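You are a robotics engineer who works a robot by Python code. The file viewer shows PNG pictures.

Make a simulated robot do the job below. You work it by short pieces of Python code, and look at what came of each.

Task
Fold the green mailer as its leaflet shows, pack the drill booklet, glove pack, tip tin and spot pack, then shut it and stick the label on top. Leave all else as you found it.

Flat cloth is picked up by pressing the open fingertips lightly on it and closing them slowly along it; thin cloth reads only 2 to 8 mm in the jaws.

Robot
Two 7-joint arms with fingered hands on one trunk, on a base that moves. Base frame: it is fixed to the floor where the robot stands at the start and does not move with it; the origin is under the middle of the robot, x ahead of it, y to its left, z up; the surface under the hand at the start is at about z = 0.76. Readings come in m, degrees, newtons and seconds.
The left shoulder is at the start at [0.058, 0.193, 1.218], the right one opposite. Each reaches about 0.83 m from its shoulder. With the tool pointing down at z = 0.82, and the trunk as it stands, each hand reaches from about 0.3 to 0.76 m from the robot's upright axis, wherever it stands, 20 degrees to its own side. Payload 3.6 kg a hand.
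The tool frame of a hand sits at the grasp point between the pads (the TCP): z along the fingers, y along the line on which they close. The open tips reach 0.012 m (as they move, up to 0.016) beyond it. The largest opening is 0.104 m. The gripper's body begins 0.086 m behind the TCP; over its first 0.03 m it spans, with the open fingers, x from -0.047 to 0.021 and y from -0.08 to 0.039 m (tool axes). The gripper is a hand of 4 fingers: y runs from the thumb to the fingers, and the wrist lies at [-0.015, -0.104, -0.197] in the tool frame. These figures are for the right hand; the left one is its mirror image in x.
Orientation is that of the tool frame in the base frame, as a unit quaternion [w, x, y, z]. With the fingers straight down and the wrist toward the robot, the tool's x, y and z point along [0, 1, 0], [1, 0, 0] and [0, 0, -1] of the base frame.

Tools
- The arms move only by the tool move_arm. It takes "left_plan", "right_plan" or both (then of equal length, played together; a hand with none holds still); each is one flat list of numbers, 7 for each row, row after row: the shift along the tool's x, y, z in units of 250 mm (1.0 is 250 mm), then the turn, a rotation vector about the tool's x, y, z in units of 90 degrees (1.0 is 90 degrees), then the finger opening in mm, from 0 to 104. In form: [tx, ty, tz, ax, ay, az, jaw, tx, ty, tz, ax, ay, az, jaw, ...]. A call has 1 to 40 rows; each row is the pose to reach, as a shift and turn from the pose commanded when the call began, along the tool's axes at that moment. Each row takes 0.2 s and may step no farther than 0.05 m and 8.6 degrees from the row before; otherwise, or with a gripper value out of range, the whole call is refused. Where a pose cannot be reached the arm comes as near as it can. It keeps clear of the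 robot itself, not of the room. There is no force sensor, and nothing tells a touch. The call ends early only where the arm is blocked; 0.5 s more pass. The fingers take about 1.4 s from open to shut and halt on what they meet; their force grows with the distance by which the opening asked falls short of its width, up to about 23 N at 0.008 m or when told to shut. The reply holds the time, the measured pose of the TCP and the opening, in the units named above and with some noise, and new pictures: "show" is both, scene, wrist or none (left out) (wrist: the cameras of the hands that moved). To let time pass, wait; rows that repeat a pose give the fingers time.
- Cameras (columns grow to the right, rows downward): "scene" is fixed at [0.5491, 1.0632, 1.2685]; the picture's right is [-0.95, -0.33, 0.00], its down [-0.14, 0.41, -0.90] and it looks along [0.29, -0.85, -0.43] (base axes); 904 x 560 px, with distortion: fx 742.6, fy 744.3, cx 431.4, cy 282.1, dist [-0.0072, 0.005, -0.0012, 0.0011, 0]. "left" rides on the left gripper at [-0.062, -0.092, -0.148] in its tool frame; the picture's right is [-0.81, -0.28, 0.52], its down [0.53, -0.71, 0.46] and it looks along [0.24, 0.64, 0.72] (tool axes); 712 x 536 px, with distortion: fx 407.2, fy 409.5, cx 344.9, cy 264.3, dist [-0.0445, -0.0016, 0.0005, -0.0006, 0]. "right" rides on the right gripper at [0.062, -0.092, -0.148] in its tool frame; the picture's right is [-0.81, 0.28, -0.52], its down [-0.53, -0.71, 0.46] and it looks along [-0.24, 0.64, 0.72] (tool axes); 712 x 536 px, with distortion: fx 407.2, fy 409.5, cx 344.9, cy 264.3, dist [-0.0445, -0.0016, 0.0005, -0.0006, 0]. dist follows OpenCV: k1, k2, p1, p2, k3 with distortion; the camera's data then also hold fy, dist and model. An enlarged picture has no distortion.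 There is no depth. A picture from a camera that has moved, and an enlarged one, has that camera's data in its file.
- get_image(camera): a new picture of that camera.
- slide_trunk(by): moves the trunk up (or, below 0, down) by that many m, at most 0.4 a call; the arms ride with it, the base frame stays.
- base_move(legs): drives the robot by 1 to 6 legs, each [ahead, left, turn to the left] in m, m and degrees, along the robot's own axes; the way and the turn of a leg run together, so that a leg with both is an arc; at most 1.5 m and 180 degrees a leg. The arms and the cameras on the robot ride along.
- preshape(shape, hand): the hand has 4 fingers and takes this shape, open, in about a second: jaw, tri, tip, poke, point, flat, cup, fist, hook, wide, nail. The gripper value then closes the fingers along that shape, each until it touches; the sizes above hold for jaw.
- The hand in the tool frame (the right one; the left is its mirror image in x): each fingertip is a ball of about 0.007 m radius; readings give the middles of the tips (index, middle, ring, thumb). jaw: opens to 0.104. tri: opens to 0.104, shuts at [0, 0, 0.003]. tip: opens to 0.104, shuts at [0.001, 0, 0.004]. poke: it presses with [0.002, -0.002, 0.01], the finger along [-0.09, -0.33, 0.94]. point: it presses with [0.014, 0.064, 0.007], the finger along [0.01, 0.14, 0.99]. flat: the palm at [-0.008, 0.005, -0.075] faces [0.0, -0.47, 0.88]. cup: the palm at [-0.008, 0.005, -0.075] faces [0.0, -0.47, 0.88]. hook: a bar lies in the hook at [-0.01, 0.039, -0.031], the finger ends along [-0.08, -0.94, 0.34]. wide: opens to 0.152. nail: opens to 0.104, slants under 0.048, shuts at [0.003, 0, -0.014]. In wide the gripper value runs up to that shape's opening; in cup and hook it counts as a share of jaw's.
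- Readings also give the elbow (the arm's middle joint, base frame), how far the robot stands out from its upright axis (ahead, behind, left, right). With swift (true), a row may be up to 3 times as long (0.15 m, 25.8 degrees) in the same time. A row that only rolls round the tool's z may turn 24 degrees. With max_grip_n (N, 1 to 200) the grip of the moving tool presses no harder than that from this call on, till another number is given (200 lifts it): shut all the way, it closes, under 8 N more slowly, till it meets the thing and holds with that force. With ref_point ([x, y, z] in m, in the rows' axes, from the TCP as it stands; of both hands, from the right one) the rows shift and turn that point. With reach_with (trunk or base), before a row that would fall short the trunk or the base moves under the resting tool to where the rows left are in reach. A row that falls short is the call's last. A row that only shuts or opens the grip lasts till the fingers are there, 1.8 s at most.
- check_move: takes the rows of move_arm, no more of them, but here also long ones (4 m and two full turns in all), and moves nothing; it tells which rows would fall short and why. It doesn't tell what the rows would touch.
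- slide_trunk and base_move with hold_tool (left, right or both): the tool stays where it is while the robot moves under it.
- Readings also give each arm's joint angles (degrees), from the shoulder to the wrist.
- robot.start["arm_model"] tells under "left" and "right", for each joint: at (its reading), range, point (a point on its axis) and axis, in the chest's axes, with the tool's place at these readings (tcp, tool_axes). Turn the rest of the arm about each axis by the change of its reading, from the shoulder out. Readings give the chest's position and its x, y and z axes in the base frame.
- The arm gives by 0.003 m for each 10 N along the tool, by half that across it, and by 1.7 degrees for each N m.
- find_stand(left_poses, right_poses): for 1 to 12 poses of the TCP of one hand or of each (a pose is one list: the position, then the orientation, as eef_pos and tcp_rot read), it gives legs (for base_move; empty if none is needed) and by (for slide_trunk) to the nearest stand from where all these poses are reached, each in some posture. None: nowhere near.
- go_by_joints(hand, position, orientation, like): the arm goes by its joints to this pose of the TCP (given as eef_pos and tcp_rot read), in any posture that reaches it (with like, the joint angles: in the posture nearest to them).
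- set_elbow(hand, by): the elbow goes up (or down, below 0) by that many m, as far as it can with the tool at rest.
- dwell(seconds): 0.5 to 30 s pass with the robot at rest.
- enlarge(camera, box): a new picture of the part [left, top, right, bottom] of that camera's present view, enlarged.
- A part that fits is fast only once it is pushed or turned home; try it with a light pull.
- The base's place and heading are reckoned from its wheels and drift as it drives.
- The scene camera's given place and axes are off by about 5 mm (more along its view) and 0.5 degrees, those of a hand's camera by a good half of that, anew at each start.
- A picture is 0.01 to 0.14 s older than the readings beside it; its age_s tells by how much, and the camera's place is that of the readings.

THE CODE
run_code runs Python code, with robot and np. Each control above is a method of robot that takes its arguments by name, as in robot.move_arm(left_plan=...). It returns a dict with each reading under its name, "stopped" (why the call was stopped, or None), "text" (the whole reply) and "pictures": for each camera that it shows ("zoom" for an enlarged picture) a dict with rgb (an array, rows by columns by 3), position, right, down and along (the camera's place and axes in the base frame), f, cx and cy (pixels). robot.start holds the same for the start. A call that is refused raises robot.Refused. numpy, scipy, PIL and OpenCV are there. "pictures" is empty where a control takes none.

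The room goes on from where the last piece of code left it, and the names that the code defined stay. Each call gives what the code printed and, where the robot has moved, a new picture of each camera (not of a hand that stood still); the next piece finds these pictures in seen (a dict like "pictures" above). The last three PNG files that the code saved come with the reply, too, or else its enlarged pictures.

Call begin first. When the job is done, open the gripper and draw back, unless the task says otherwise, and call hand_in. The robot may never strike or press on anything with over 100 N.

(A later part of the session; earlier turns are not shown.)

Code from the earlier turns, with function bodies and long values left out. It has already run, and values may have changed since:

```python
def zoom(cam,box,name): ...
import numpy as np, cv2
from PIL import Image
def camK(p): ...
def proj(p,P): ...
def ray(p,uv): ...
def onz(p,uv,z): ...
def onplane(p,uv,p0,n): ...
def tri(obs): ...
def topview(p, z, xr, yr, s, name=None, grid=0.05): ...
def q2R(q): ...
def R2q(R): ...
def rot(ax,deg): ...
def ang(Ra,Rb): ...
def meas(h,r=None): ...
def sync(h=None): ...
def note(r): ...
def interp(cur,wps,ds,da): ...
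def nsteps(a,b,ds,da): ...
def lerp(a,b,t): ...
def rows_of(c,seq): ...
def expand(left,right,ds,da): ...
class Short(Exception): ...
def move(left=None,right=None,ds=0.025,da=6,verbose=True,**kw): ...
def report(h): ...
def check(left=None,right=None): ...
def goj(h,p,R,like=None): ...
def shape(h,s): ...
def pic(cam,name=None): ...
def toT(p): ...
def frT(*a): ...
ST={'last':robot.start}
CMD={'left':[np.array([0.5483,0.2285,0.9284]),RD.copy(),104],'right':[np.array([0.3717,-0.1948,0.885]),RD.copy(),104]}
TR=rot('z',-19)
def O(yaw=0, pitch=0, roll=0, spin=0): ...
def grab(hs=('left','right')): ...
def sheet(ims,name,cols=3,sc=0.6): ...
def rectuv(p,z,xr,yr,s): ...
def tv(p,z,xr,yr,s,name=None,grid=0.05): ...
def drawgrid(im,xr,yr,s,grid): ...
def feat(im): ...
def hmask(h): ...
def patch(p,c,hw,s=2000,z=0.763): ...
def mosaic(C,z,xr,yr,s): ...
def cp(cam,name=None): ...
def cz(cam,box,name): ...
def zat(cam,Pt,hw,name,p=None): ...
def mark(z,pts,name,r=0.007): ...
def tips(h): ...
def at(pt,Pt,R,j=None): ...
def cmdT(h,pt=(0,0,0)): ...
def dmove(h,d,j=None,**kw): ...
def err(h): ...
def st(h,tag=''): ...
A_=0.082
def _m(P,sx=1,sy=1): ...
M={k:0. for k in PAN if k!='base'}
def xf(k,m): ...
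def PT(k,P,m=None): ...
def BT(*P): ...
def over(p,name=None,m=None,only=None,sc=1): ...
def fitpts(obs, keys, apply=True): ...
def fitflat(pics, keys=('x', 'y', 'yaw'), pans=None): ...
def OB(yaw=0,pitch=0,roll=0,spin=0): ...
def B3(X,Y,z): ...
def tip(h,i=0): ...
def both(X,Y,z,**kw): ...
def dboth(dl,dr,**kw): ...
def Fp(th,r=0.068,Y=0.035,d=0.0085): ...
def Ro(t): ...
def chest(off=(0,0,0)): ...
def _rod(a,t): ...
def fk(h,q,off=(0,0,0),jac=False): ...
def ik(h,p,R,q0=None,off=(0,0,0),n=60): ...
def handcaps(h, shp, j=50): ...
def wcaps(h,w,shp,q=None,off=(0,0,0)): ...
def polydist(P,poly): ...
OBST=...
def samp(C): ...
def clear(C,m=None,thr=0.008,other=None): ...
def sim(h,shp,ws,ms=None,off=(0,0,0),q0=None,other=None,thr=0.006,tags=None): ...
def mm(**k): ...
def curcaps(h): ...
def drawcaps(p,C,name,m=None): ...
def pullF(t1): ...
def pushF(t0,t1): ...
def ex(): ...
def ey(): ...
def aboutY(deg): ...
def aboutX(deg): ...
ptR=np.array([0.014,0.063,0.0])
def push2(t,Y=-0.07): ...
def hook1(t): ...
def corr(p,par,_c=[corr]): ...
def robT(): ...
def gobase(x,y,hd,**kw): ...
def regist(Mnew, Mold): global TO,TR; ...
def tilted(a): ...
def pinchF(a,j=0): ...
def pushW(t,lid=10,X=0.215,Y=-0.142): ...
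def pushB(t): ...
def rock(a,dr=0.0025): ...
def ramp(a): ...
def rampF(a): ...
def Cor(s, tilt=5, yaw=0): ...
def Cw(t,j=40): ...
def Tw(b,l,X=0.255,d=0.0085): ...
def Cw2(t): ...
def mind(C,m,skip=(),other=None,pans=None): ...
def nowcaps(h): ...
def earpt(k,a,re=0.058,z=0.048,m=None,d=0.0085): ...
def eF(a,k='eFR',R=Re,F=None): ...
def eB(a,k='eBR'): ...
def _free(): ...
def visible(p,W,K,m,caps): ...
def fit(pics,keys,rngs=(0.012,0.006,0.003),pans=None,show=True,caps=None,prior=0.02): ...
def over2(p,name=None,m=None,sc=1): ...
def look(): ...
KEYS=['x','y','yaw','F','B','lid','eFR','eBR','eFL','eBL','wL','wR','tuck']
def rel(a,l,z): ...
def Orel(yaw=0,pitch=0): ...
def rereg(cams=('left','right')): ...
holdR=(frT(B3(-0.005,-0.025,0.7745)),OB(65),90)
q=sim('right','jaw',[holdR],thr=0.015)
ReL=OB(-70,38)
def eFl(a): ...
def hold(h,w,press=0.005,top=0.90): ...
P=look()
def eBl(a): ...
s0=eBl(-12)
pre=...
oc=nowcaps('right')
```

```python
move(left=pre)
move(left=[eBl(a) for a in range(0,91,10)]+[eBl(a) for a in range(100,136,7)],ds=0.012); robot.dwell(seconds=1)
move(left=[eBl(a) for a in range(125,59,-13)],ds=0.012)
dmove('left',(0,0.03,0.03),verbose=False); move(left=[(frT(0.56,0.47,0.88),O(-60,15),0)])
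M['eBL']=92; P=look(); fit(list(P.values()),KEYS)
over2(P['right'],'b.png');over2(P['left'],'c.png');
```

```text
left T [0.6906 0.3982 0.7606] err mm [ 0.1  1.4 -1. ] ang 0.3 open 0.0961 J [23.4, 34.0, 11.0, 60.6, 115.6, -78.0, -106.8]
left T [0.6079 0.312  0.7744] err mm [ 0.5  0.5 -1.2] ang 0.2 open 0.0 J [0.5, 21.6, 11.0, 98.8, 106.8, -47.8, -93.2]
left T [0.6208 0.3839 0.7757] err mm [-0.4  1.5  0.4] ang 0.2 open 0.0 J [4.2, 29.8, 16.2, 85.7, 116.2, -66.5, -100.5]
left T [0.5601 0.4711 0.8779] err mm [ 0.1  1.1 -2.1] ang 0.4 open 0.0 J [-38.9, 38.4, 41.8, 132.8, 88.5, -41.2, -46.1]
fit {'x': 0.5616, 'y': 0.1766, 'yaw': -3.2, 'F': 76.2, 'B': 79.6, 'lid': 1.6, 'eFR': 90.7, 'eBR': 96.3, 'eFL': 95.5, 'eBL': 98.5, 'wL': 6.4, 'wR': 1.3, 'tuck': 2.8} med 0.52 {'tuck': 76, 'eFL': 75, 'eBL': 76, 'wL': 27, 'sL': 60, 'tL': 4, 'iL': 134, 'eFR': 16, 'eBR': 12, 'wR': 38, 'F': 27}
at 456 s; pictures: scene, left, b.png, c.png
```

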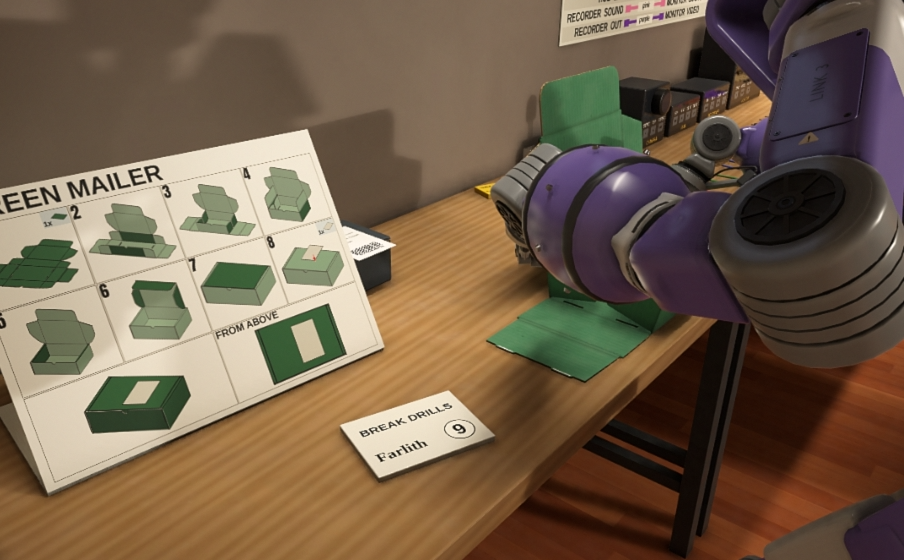

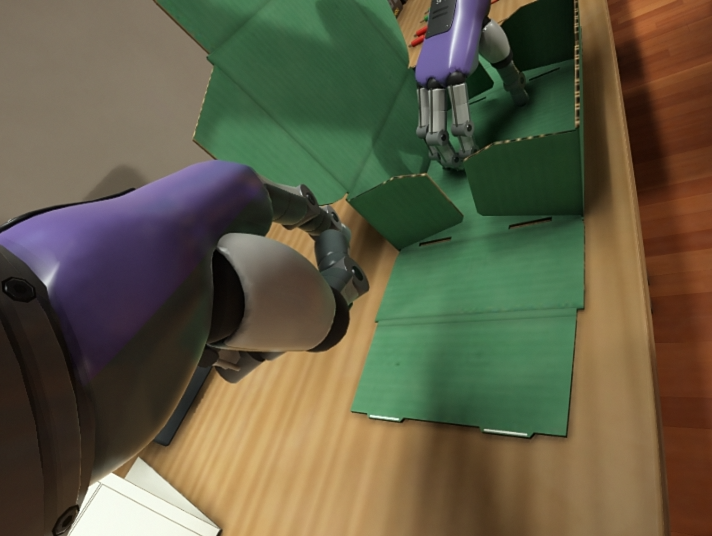

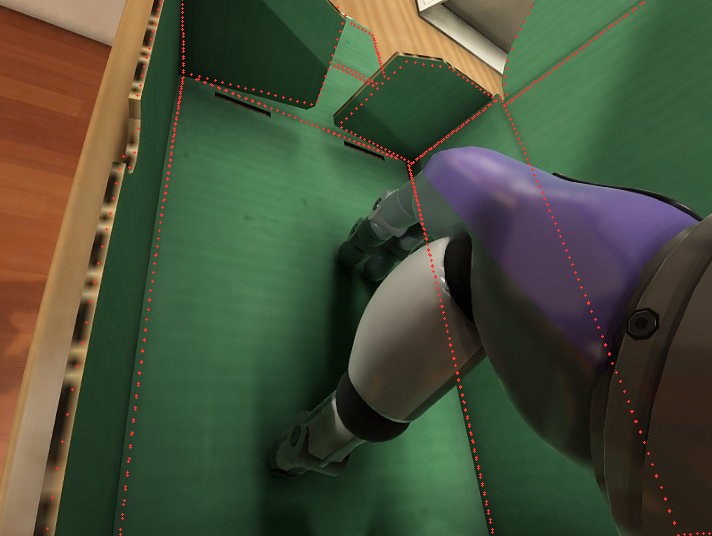

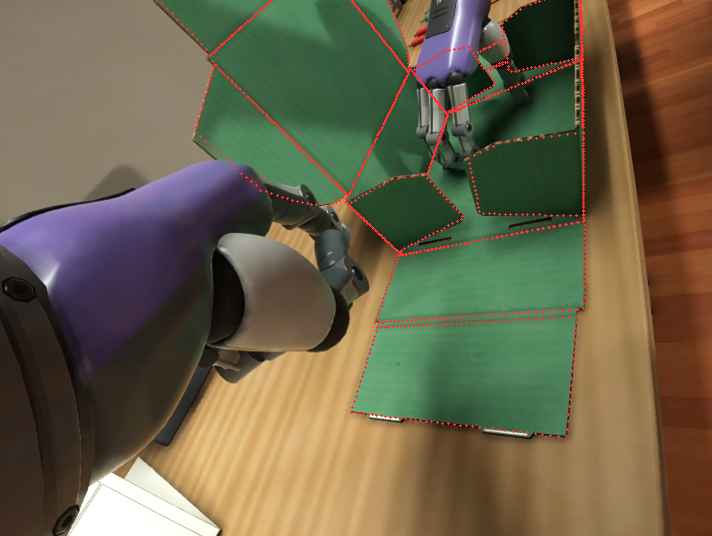

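```python
ptL=ptR*[-1,1,1]; oc=nowcaps('right')
def nB(t): return at(ptL,PT('B',(A_+0.066,0.108,-0.0085),mm(B=t)),OB(-90,42),0)
def nF(t): return at(ptL,Fp(t,Y=0.09,r=0.066),OB(-40,35),0)
a0=nB(70); pre=[(a0[0]+TR@[-0.03,0.09,0.03],a0[1],0),(a0[0]+TR@[0,0.05,0.0],a0[1],0),a0]
sim('left','point',pre+[nB(80),nB(88)],[{}]*4+[{'B':88}],other=oc,thr=0.012)
b0=nF(66)
sim('left','point',[(b0[0]+TR@[0,0.08,0.05],b0[1],0),b0,nF(88)],[{},{},{'F':88}],other=oc,thr=0.012);
```

```text
0 ok [  18   42    8   68  125  -82 -104] {}
1 ok [  32   38    0   55  121  -83 -109] {'leaf2:flange': 11}
2 ok [  33   34   -2   59  118  -77 -105] {'B:f0': 9, 'lid:f0': 10, 'eBL:f0': 9, 'wL:f0': 10}
3 ok [  30   34    0   64  118  -76 -103] {'B:f0': -2, 'lid:f0': -1, 'eBL:f0': 0, 'wL:f0': -1}
4 ok [  27   34    1   67  117  -76 -102] {'B:f0': 0, 'lid:f0': 1, 'eBL:f0': 2, 'wL:f0': 1}
0 ok [ -47  -10   20  133  114  -36 -111] {}
1 ok [ -39   -8    3  125  111  -23 -121] {'F:f0': 11}
2 ok [ -36   -1    1  127  106  -16 -111] {'F:f0': -1}
at 456 s; pictures: none, as the robot has not moved
```

```python
def nB(t): return at(ptL,PT('B',(A_+0.066,0.108,-0.0085),mm(B=t)),OB(-88,40),0)
a0=nB(70); pre=[(a0[0]+TR@[-0.05,0.075,0.02],a0[1],0),(a0[0]+TR@[-0.005,0.04,0.0],a0[1],0),a0]
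sim('left','point',pre,other=oc,thr=0.012)
move(left=pre); move(left=[nB(t) for t in (76,81,85,88)],ds=0.006); move(left=[nB(78)],ds=0.008,verbose=False)
M['B']=88
def nF(t): return at(ptL,Fp(t,Y=0.108,r=0.066),OB(-70,35),0)
b0=nF(66); pre=[(CMD['left'][0]+TR@[0,0.04,0.0],CMD['left'][1],0),(CMD['left'][0]+TR@[-0.05,0.07,0.01],OB(-80,38),0),(b0[0]+TR@[0,0.06,0.01],b0[1],0),b0]
sim('left','point',pre+[nF(88)],[{}]*4+[{'F':88}],other=oc,thr=0.012)
move(left=pre); move(left=[nF(t) for t in (74,80,85,88)],ds=0.006); move(left=[nF(78)],ds=0.008,verbose=False)
M['F']=88
dmove('left',(0,0.05,0.01),verbose=False); move(left=[(frT(0.56,0.47,0.86),O(-70,15),0)])
P=look(); fit(list(P.values()),KEYS)
over2(P['right'],'b.png');over2(P['left'],'c.png');
```

```text
0 ok [  12   41   10   77  123  -75 -102] {}
1 ok [  27   37    3   63  119  -77 -104] {}
2 ok [  30   34    0   65  116  -74 -102] {'B:f0': 8, 'lid:f0': 9, 'eBL:f0': 9, 'wL:f0': 9}
left T [0.6943 0.3273 0.7788] err mm [-0.7  1.2 -2.1] ang 0.2 open 0.0 J [30.2, 34.5, -0.7, 63.9, 116.2, -73.6, -102.4]
left T [0.6754 0.3273 0.7879] err mm [0.2 0.1 0.4] ang 0.2 open 0.096 J [24.9, 35.0, 1.1, 71.4, 116.5, -71.5, -99.9]
0 ok [  26   37    4   65  118  -78 -104] {}
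1 ok [  5  35  15  86 118 -67 -98] {}
2 ok [ -31   13   25  117  111  -56 -104] {}
3 ok [-27  12  15 119 102 -49 -99] {'F:f0': 11, 'eFL:f0': 12}
4 ok [-24  14  16 120 101 -48 -94] {'F:f0': -1, 'eFL:f0': 4}
left T [0.4505 0.3434 0.782 ] err mm [ 0.9 -0.9 -1. ] ang 0.2 open 0.096 J [-27.7, 16.7, 12.0, 119.1, 105.7, -43.5, -100.3]
left T [0.4738 0.3447 0.7921] err mm [0.4 1.7 0.3] ang 0.1 open 0.0001 J [-25.0, 19.5, 12.7, 119.1, 105.0, -43.0, -95.8]
left T [0.5604 0.472  0.8577] err mm [ 0.4  2.  -2.3] ang 0.4 open 0.0961 J [-38.5, 45.3, 38.4, 125.6, 100.7, -42.3, -61.7]
fit {'x': 0.5621, 'y': 0.1774, 'yaw': -3.1, 'F': 83.5, 'B': 86.6, 'lid': 1.0, 'eFR': 91.4, 'eBR': 96.9, 'eFL': 94.5, 'eBL': 97.2, 'wL': 5.4, 'wR': 0.1, 'tuck': 1.5} med 0.62 {'tuck': 73, 'eFL': 72, 'eBL': 68, 'wL': 25, 'sL': 41, 'tL': 4, 'iL': 133, 'eFR': 17, 'eBR': 14, 'wR': 45, 'sR': 8}
at 471 s; pictures: scene, left, b.png, c.png
```

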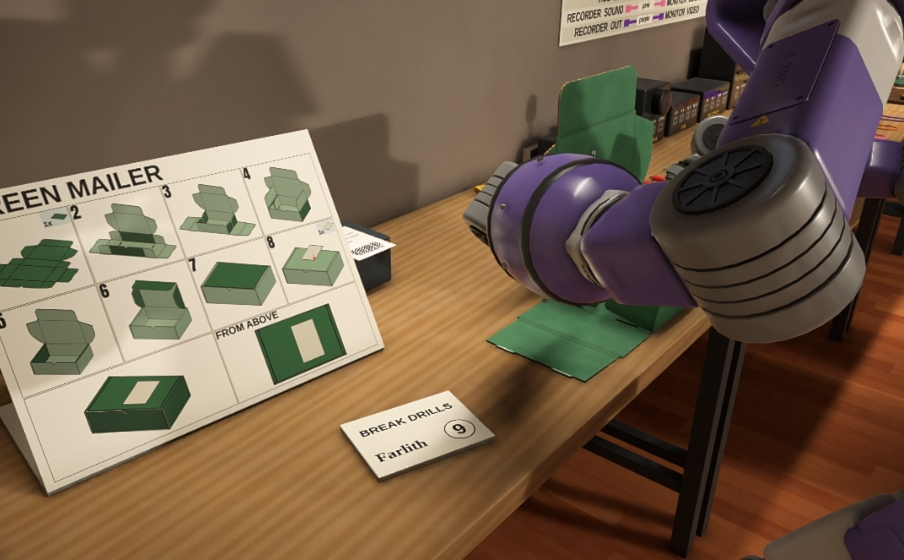

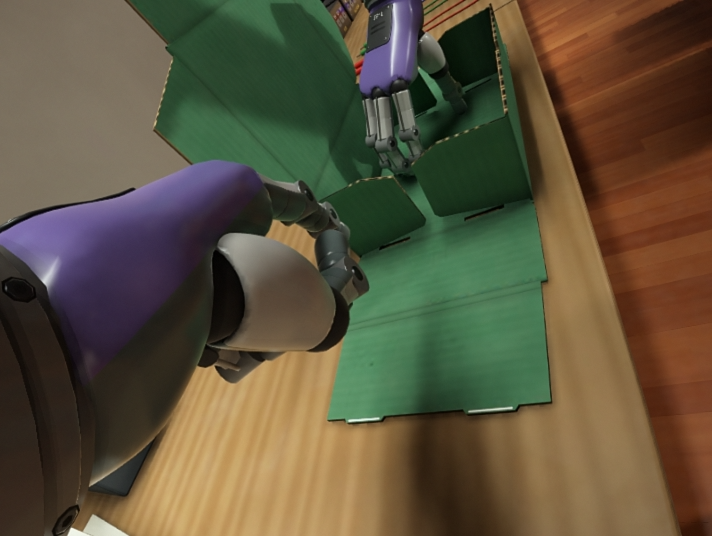

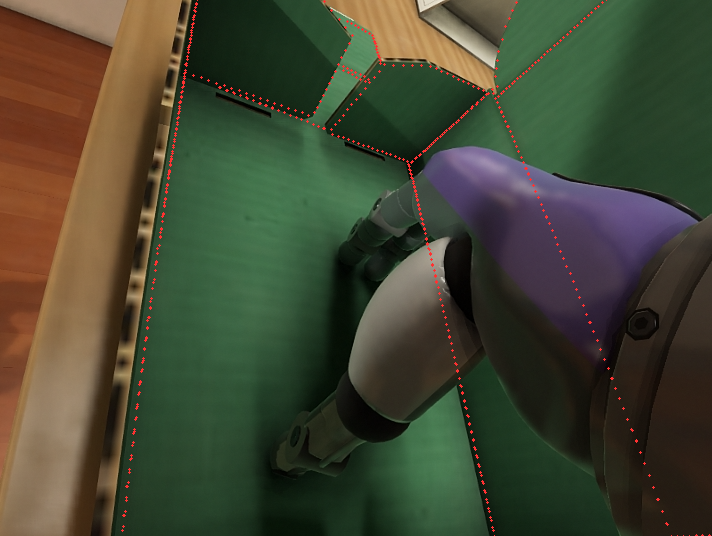

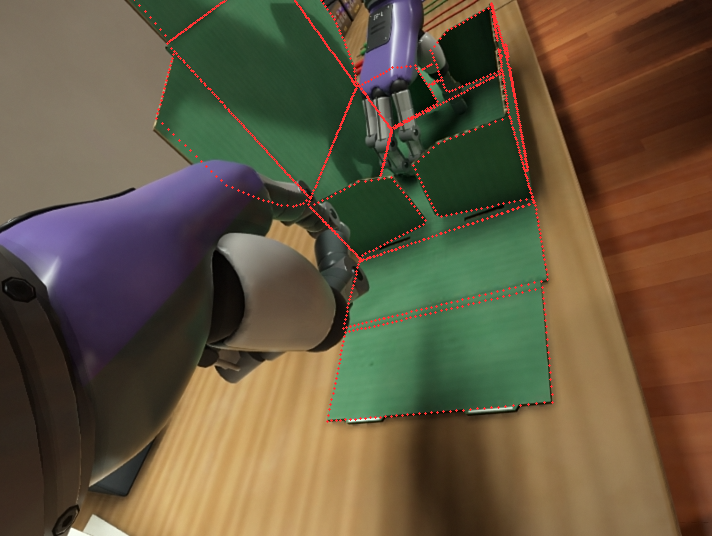

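```python
shape('left','jaw'); sync('left')
midL=np.array([0.011,0.027,0.004])
def eo(Y,z): return at(midL,B3(0.001,Y,z),OB(-90,0),40)
oc=nowcaps('right')
sim('left','jaw',[eo(0.095,0.87),eo(0.095,0.812),eo(0.1152,0.812)],[{},{},{'eFL':90,'eBL':90}],other=oc,thr=0.015)
move(left=[(eo(0.2,0.88)[0],OB(-90,0),40),eo(0.095,0.87)]); sync('left')
move(left=[eo(0.095,0.812)],ds=0.015); print(ST['last']['left_fingertips'])
move(left=[eo(0.115,0.812)],ds=0.004); print((toT(tips('left'))-BT(0,0))@rot('z',M['yaw']))
za=zat('left',BT(0,0.124,0.04),150,'a.png'); over2(za,'a.png',mm(eFL=90,eBL=90))
move(left=[eo(0.105,0.812),eo(0.105,0.87)],ds=0.015)
M.update(eFL=90,eBL=90)
move(left=[(frT(B3(0,0.27,0.87)),OB(-90,8),46)])
P=look(); fit([P['left']],['F','B','eFL','eBL','x','y','yaw']); over2(P['left'],'b.png');
```

```text
left jaw 0.0938 [[-0.0059, 0.0569, 0.0027], [0.0113, 0.0492, 0.0034], [0.0268, 0.0531, 0.001], [-0.0013, -0.0548, 0.0033]] None
0 ok [-41 116  27 129  66 -16   6] {}
1 ok [-57 120  33 123  43 -11  25] {'eFL:f0': 14, 'eBL:f2': 12, 'eBL:f1': 12}
2 ok [-52 118  26 123  41  -8  25] {'eFL:f0': 0, 'eFL:f1': 6, 'eBL:f2': 0, 'eBL:f1': 3}
left T [0.5592 0.2986 0.8766] err mm [ 0.5 -1.2  2.6] ang 0.1 open 0.0398 J [-46.6, 113.5, 33.5, 129.2, 68.3, -18.9, 2.3]
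left T [0.5585 0.2998 0.8155] err mm [-0.2  0.  -0.5] ang 0.3 open 0.0398 J [-60.7, 116.6, 38.5, 122.9, 50.3, -13.9, 15.1]
[[-0.0061, 0.0275, 0.0047], [0.0106, 0.0271, 0.0048], [0.0271, 0.0278, 0.0007], [-0.0004, -0.0278, 0.0024]]
left T [0.56   0.3196 0.8143] err mm [ 0.2 -0.2 -1.7] ang 0.2 open 0.0401 J [-54.2, 115.5, 29.8, 123.3, 50.0, -10.1, 14.4]
[[-0.0159  0.1144  0.0473]
 [ 0.0008  0.1147  0.0473]
 [ 0.0173  0.1141  0.0514]
 [-0.0102  0.1697  0.0496]]
left T [0.5598 0.3116 0.8732] err mm [ 0.5  1.8 -0.8] ang 0.3 open 0.0401 J [-34.5, 118.5, 17.9, 130.2, 61.0, -10.7, 11.7]
left T [0.5753 0.4464 0.8698] err mm [-1.4 -0.6 -0.2] ang 0.3 open 0.0456 J [-14.9, 126.0, -30.3, 120.2, 50.7, 33.4, 9.0]
fit {'F': 84.5, 'B': 85.9, 'eFL': 89.2, 'eBL': 93.6, 'x': 0.5627, 'y': 0.1752, 'yaw': -3.1} med 0.33 {'F': 46, 'tuck': 16, 'eFL': 39, 'eBL': 9, 'wL': 7, 'sL': 15, 'tL': 1, 'iL': 50, 'eFR': 22, 'eBR': 3, 'wR': 34}
at 481 s; pictures: scene, left, a.png, b.png
```

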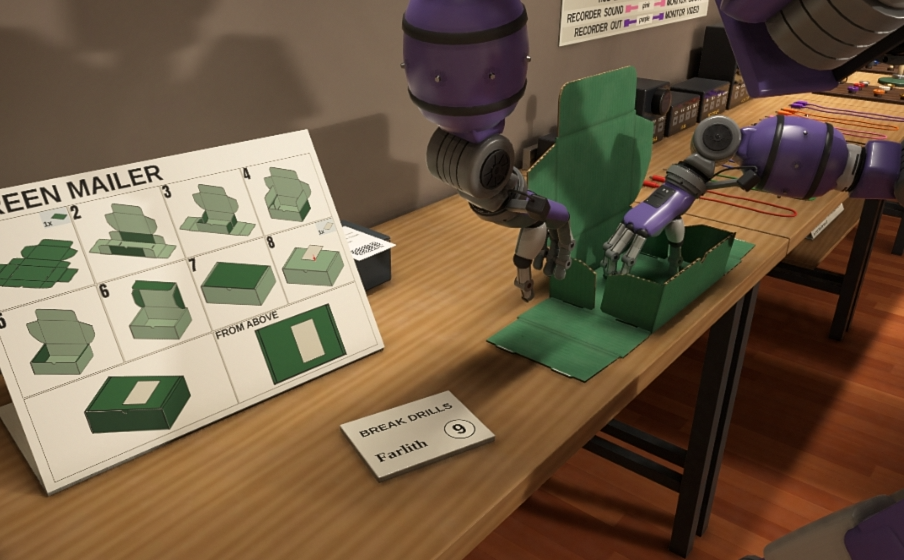

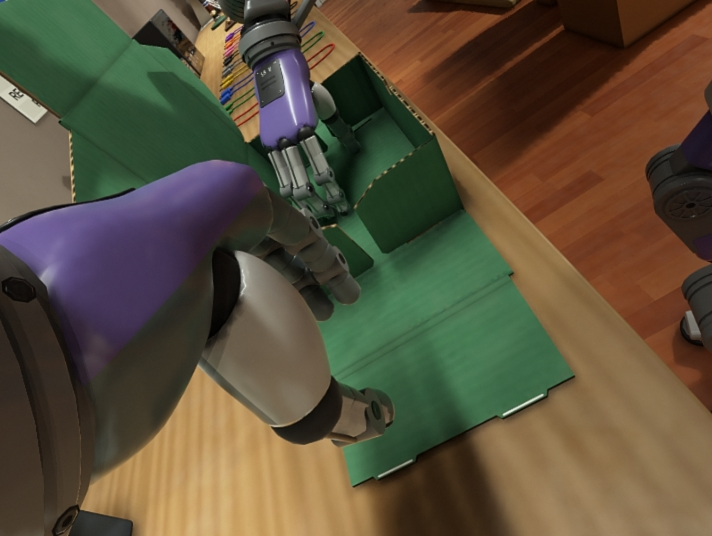

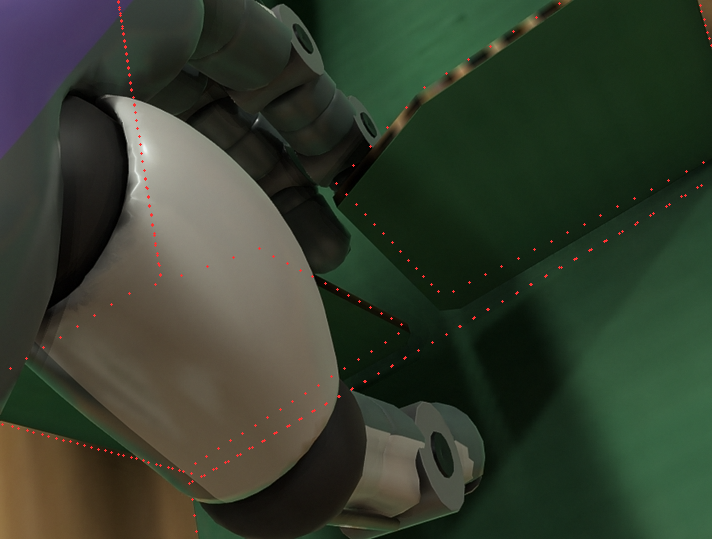

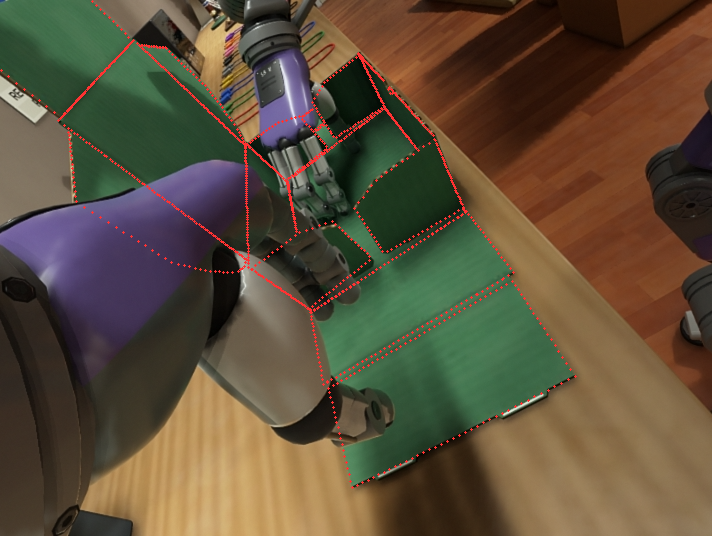

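```python
shape('left','nail'); move(left=[(None,None,46)],verbose=False); sync('left')
thL=tip('left',3); print(thL)
Rn=OB(-90,8)
def nl(Y,z,R=None): return at(thL,B3(0.0,Y,z),Rn if R is None else R,46)
sim('left','nail',[nl(0.305,0.769)],thr=0.01)
move(left=[nl(0.305,0.78)]); move(left=[nl(0.303,0.768)],ds=0.004,verbose=False); st('left')
def relB(p): return (np.array(p)-BT(0,0))@rot('z',M['yaw'])
for Y in (0.296,0.293,0.290):
    move(left=[nl(Y,0.768)],verbose=False); print(Y,relB(toT(tips('left')[3])),np.round(err('left'),1))
ims=[]
for Y,z in ((0.289,0.771),(0.288,0.774),(0.2875,0.777)):
    move(left=[nl(Y,z)],verbose=False); print(Y,relB(toT(tips('left')[3])),np.round(err('left'),1))
    ims.append(over2(zat('scene',BT(0,0.26),75,'a.png')))
sheet(ims,'a.png',2,0.7)
```

```text
left nail 0.1021 [[0.0004, 0.0576, 0.0028], [0.009, -0.0031, -0.0449], [0.0249, -0.0062, -0.0531], [-0.0002, -0.0591, 0.0023]] None
[ 0.0003 -0.032  -0.0112]
0 ok [-49 114   0 105  46  28   7] {'iL:f0': 9, 'table:th': 3}
left T [0.5796 0.4494 0.7736] err mm [2.5 2.9 0.2] ang 0.3 open 0.0454 J [-45.7, 115.6, -4.1, 106.0, 48.4, 29.7, 6.0]
 left err [ 0.3  1.5 -1.3] idx [0.5742 0.4184 0.778 ] thumb [0.5779 0.4789 0.7711] f [-0.0016, 0.0301, -0.0138] [-0.0012, -0.0309, -0.0156]
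0.296 [-0.0009  0.2967  0.0092] [ 0.6  1.1 -1. ]
0.293 [-0.0008  0.294   0.009 ] [ 0.8  1.4 -1.2]
0.29 [-0.0018  0.2919  0.0093] [-0.2  2.4 -0.9]
0.289 [-0.0004  0.2896  0.0105] [ 0.4  1.4 -1. ]
0.288 [0.0001 0.2909 0.0135] [ 1.2  2.6 -0.5]
0.2875 [0.0014 0.286  0.0184] [ 2.7  0.5 -0.4]
at 490 s; pictures: scene, left, a.png
```

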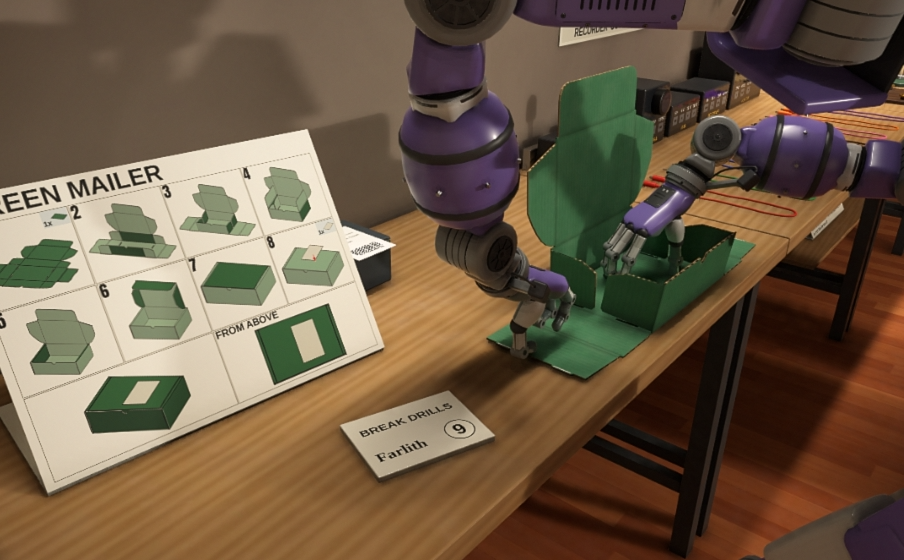

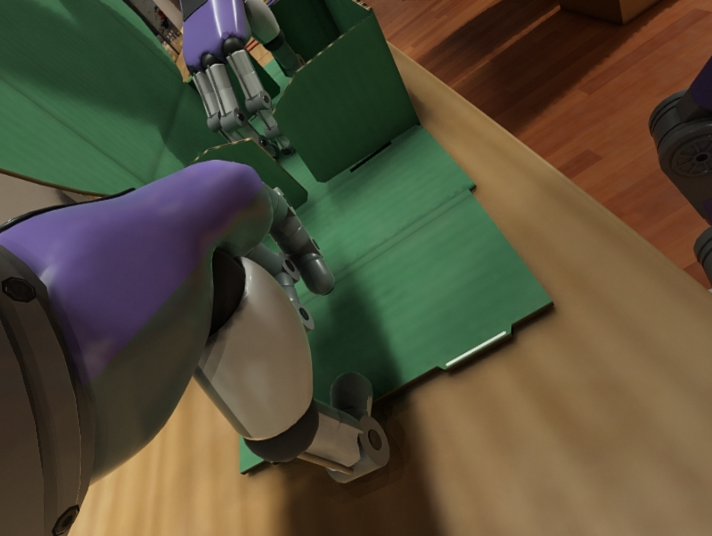

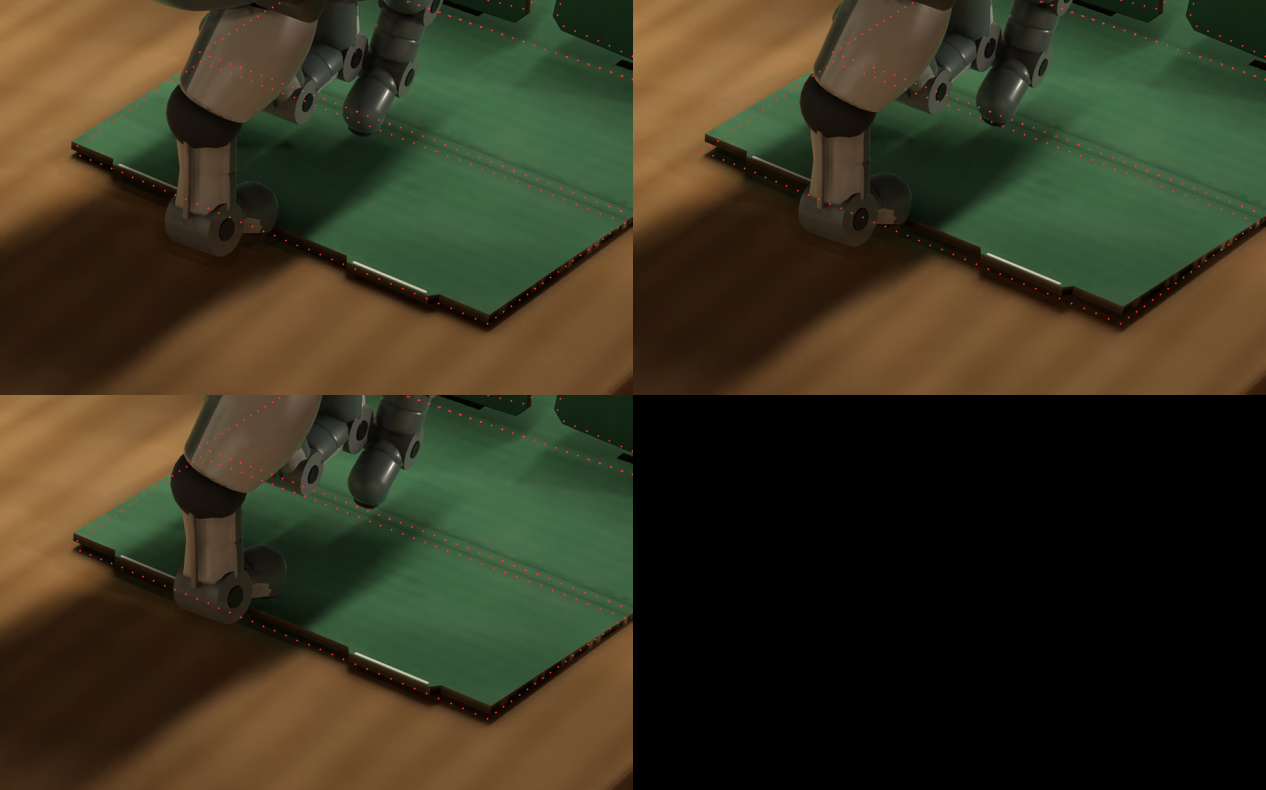

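```python
move(left=[nl(0.304,0.778)],ds=0.008,verbose=False)
thL=tip('left',3); print(thL)
move(left=[nl(0.304,0.7685)],ds=0.004,verbose=False); print(relB(toT(tips('left')[3])),np.round(err('left'),1))
for Y in (0.296,0.293,0.290):
    move(left=[nl(Y,0.7685)],verbose=False); print(Y,relB(toT(tips('left')[3])),np.round(err('left'),1))
ims=[over2(zat('scene',BT(0,0.26),75,'a.png'))]
for Y,z in ((0.2895,0.771),(0.289,0.774)):
    move(left=[nl(Y,z)],verbose=False); print(Y,relB(toT(tips('left')[3])),np.round(err('left'),1))
    ims.append(over2(zat('scene',BT(0,0.26),75,'a.png')))
sheet(ims,'a.png',2,0.7)
```

```text
[-0.0011 -0.0306 -0.0147]
[0.0023 0.3059 0.0071] [2.4 1.7 1. ]
0.296 [0.0016 0.2974 0.0068] [1.7 1.3 0.6]
0.293 [0.0017 0.2938 0.0058] [ 1.8  0.7 -0.4]
0.29 [0.0024 0.2917 0.0039] [ 1.4  1.1 -0.8]
0.2895 [0.0009 0.291  0.0066] [ 1.   1.3 -1.2]
0.289 [0.002  0.2901 0.0107] [ 2.   0.7 -0.1]
at 494 s; pictures: scene, left, a.png
```

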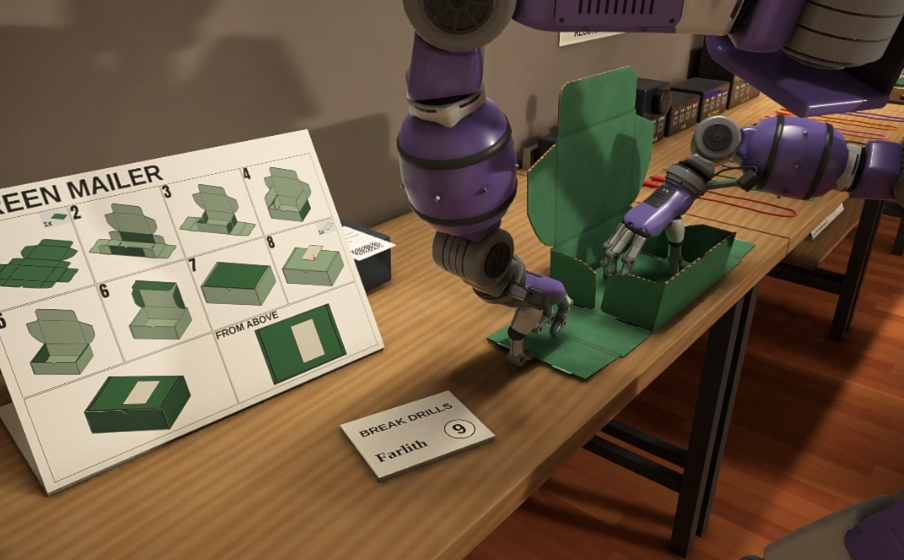

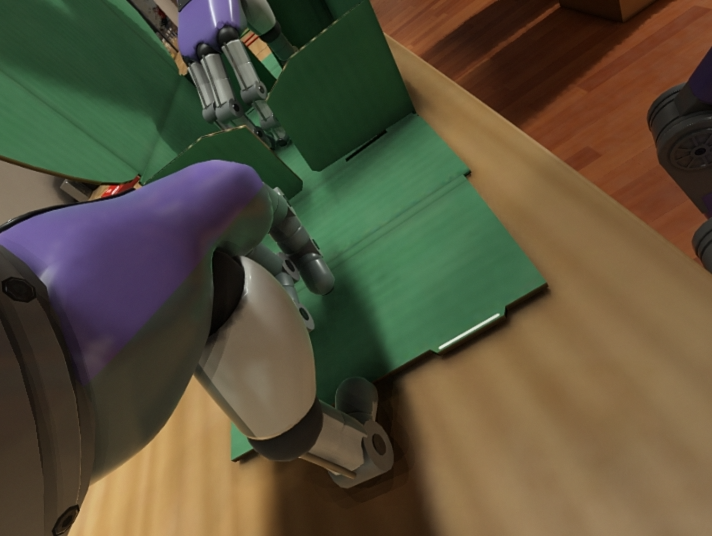

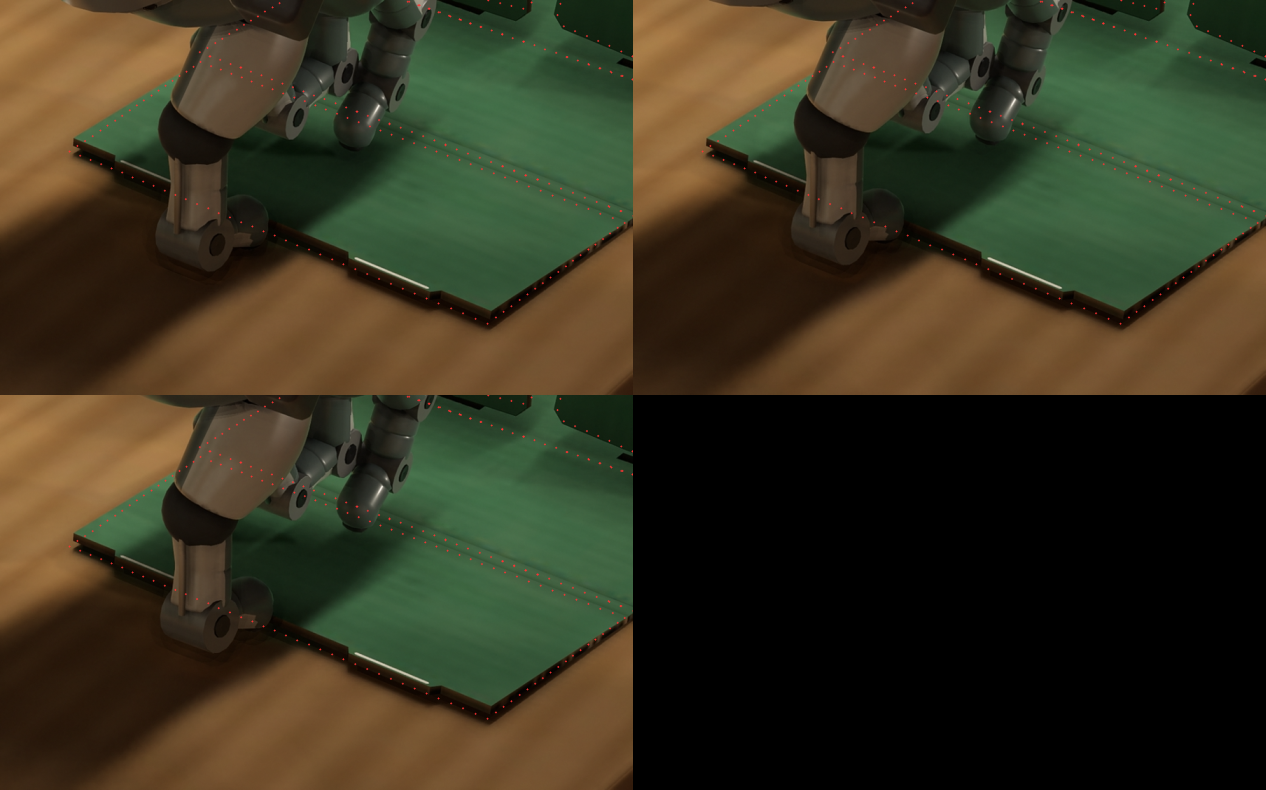

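```python
move(left=[nl(0.291,0.7685)],verbose=False)
for Y in (0.288,0.286):
    move(left=[nl(Y,0.7685)],verbose=False); print(Y,relB(toT(tips('left')[3])),np.round(err('left'),1))
ims=[over2(zat('scene',BT(0,0.26),75,'a.png'))]
for Y,z in ((0.2855,0.772),(0.285,0.776)):
    move(left=[nl(Y,z)],verbose=False); print(Y,relB(toT(tips('left')[3])),np.round(err('left'),1))
    ims.append(over2(zat('scene',BT(0,0.26),75,'a.png')))
sheet(ims,'a.png',2,0.7)
```

```text
0.288 [0.0021 0.2903 0.005 ] [ 2.2  2.  -0.3]
0.286 [0.0002 0.2892 0.0053] [ 0.4  3.  -0.2]
0.2855 [0.0009 0.2884 0.0078] [ 1.2  2.5 -2. ]
0.285 [0.0006 0.2874 0.0113] [ 0.9  2.  -2.4]
at 497 s; pictures: scene, a.png
```

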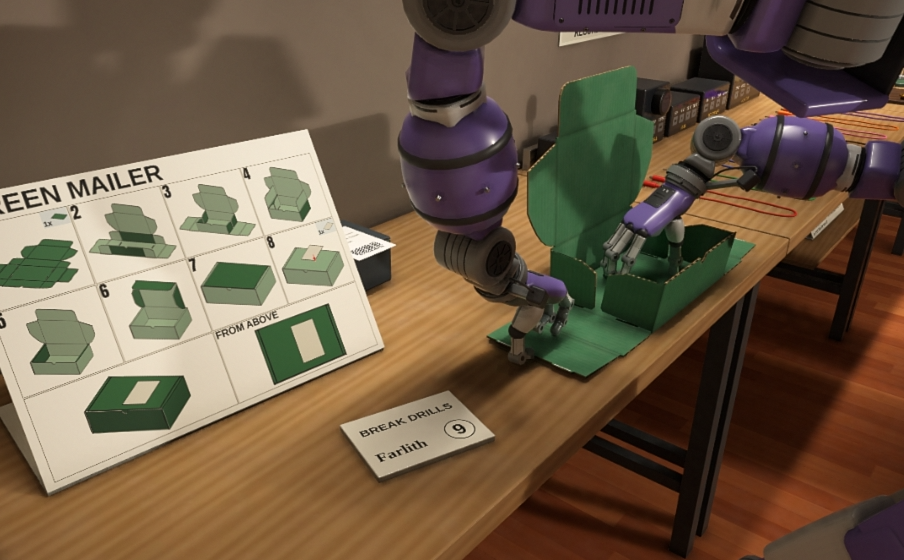

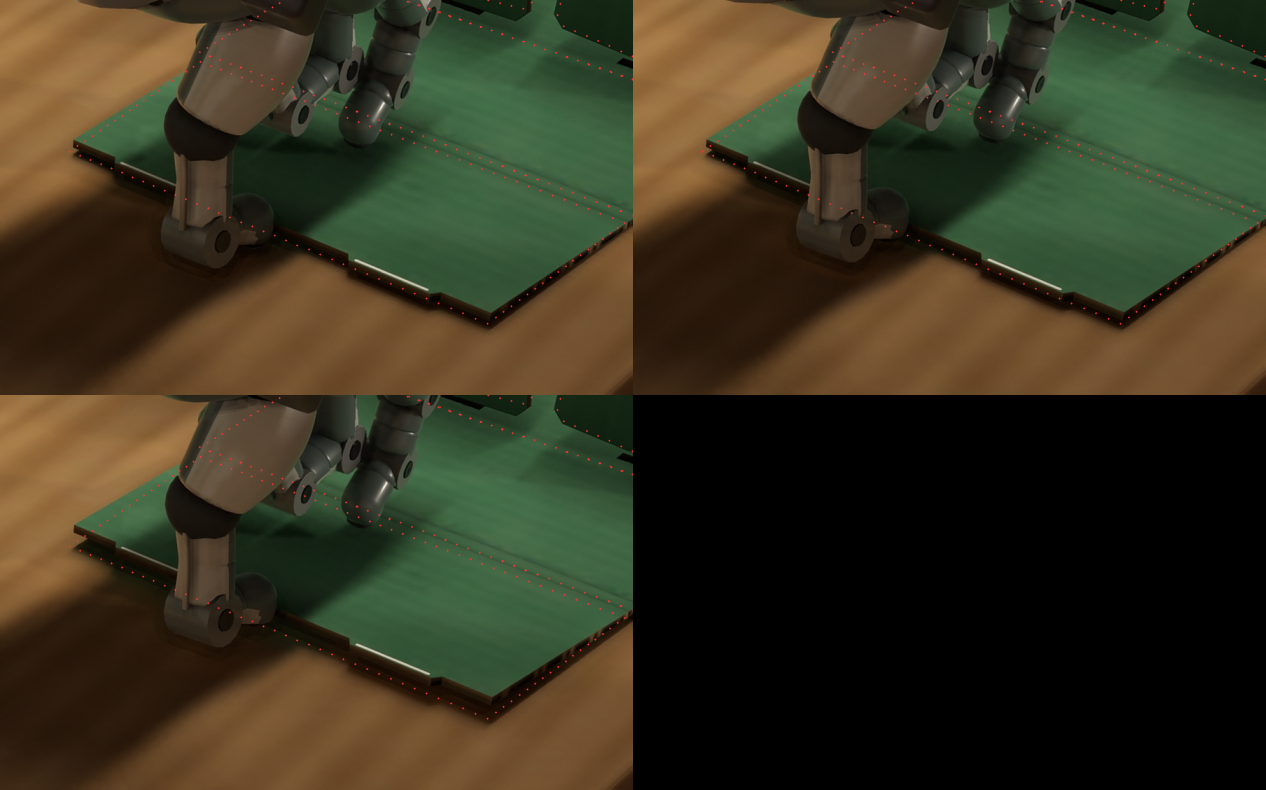

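View /workdir

```text
327M	/workdir
4.0K	/workdir/lib1.py
8.0K	/workdir/lib2.py
4.0K	/workdir/lib3.py
4.0K	/workdir/lib4.py
8.0K	/workdir/lib5.py
4.0K	/workdir/lib6.py
8.0K	/workdir/lib7.py
4.0K	/workdir/par.pkl
4.0K	/workdir/pics
327M	/workdir/runs
327M	/workdir/runs/start0
```

```python
import os
P={h:cp(h) for h in('left','right','scene')}
for h in P: Image.fromarray(P[h]['rgb']).save(h+'.png')
print(M); print(ST['last']['text'])
```

```text
{'F': 84.54229798247677, 'B': 85.93904890557992, 'lid': 1.0372209137752104, 'tuck': 1.5361908560779483, 'eFL': 89.22196730817208, 'eBL': 93.55492922988644, 'wL': 5.410937933871797, 'sL': 0, 'tL': 0.0, 'iL': 0.0, 'eFR': 91.4338623571367, 'eBR': 96.85052073605713, 'wR': 0.14523198825127043, 'sR': 0, 'tR': 0.0, 'iR': 0.0, 'x': 0.562741389608366, 'y': 0.17520334866828466, 'yaw': -3.1018048244454737, 'pitch': 0, 'dz': 0, 'roll': 0}
time_s: 497.0
left_eef_pos: [0.6915, 0.2144, 0.7633]
left_tcp_rot: [0.069, 0.978, -0.198, -0.013]
left_opening: 0.0462
left_shape: nail
left_fingertips: [[-0.0016, 0.0301, -0.0138], [0.0093, -0.0047, -0.0465], [0.0245, -0.0068, -0.0555], [-0.0013, -0.0309, -0.0148]]
left_joint angles: [-49.8, 116.2, 1.4, 106.4, 51.2, 26.9, 4.1]
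left_elbow: [0.7528, 0.4089, 1.2222]
right_eef_pos: [0.5764, -0.0381, 0.7732]
right_tcp_rot: [0.004, 0.409, 0.913, 0.006]
right_opening: 0.0868
right_shape: jaw
right_fingertips: [[0.0058, 0.0513, 0.0039], [-0.0105, 0.0504, 0.0029], [-0.0269, 0.053, -0.0004], [0.0001, -0.0522, 0.0036]]
right_joint angles: [54.6, 17.5, -50.3, 89.5, 60.6, -69.4, -46.7]
right_elbow: [0.2152, -0.0975, 0.9592]
left joints allow a turn about the tool's z of: [240.0, -20.0]
trunk travel left (down, up): [-0.445, 0.091]
robot x, y, heading: [0.267, 0.252, -48.9]
stands out: [0.488, 0.26, 0.545, 0.34]
chest position: [0.2944, 0.2193, 1.2204]
chest axes: [[0.6001, -0.6881, -0.4079], [0.7536, 0.6573, -0.0001], [0.2682, -0.3073, 0.913]]
at 497 s; pictures: left.png, right.png, scene.png
```

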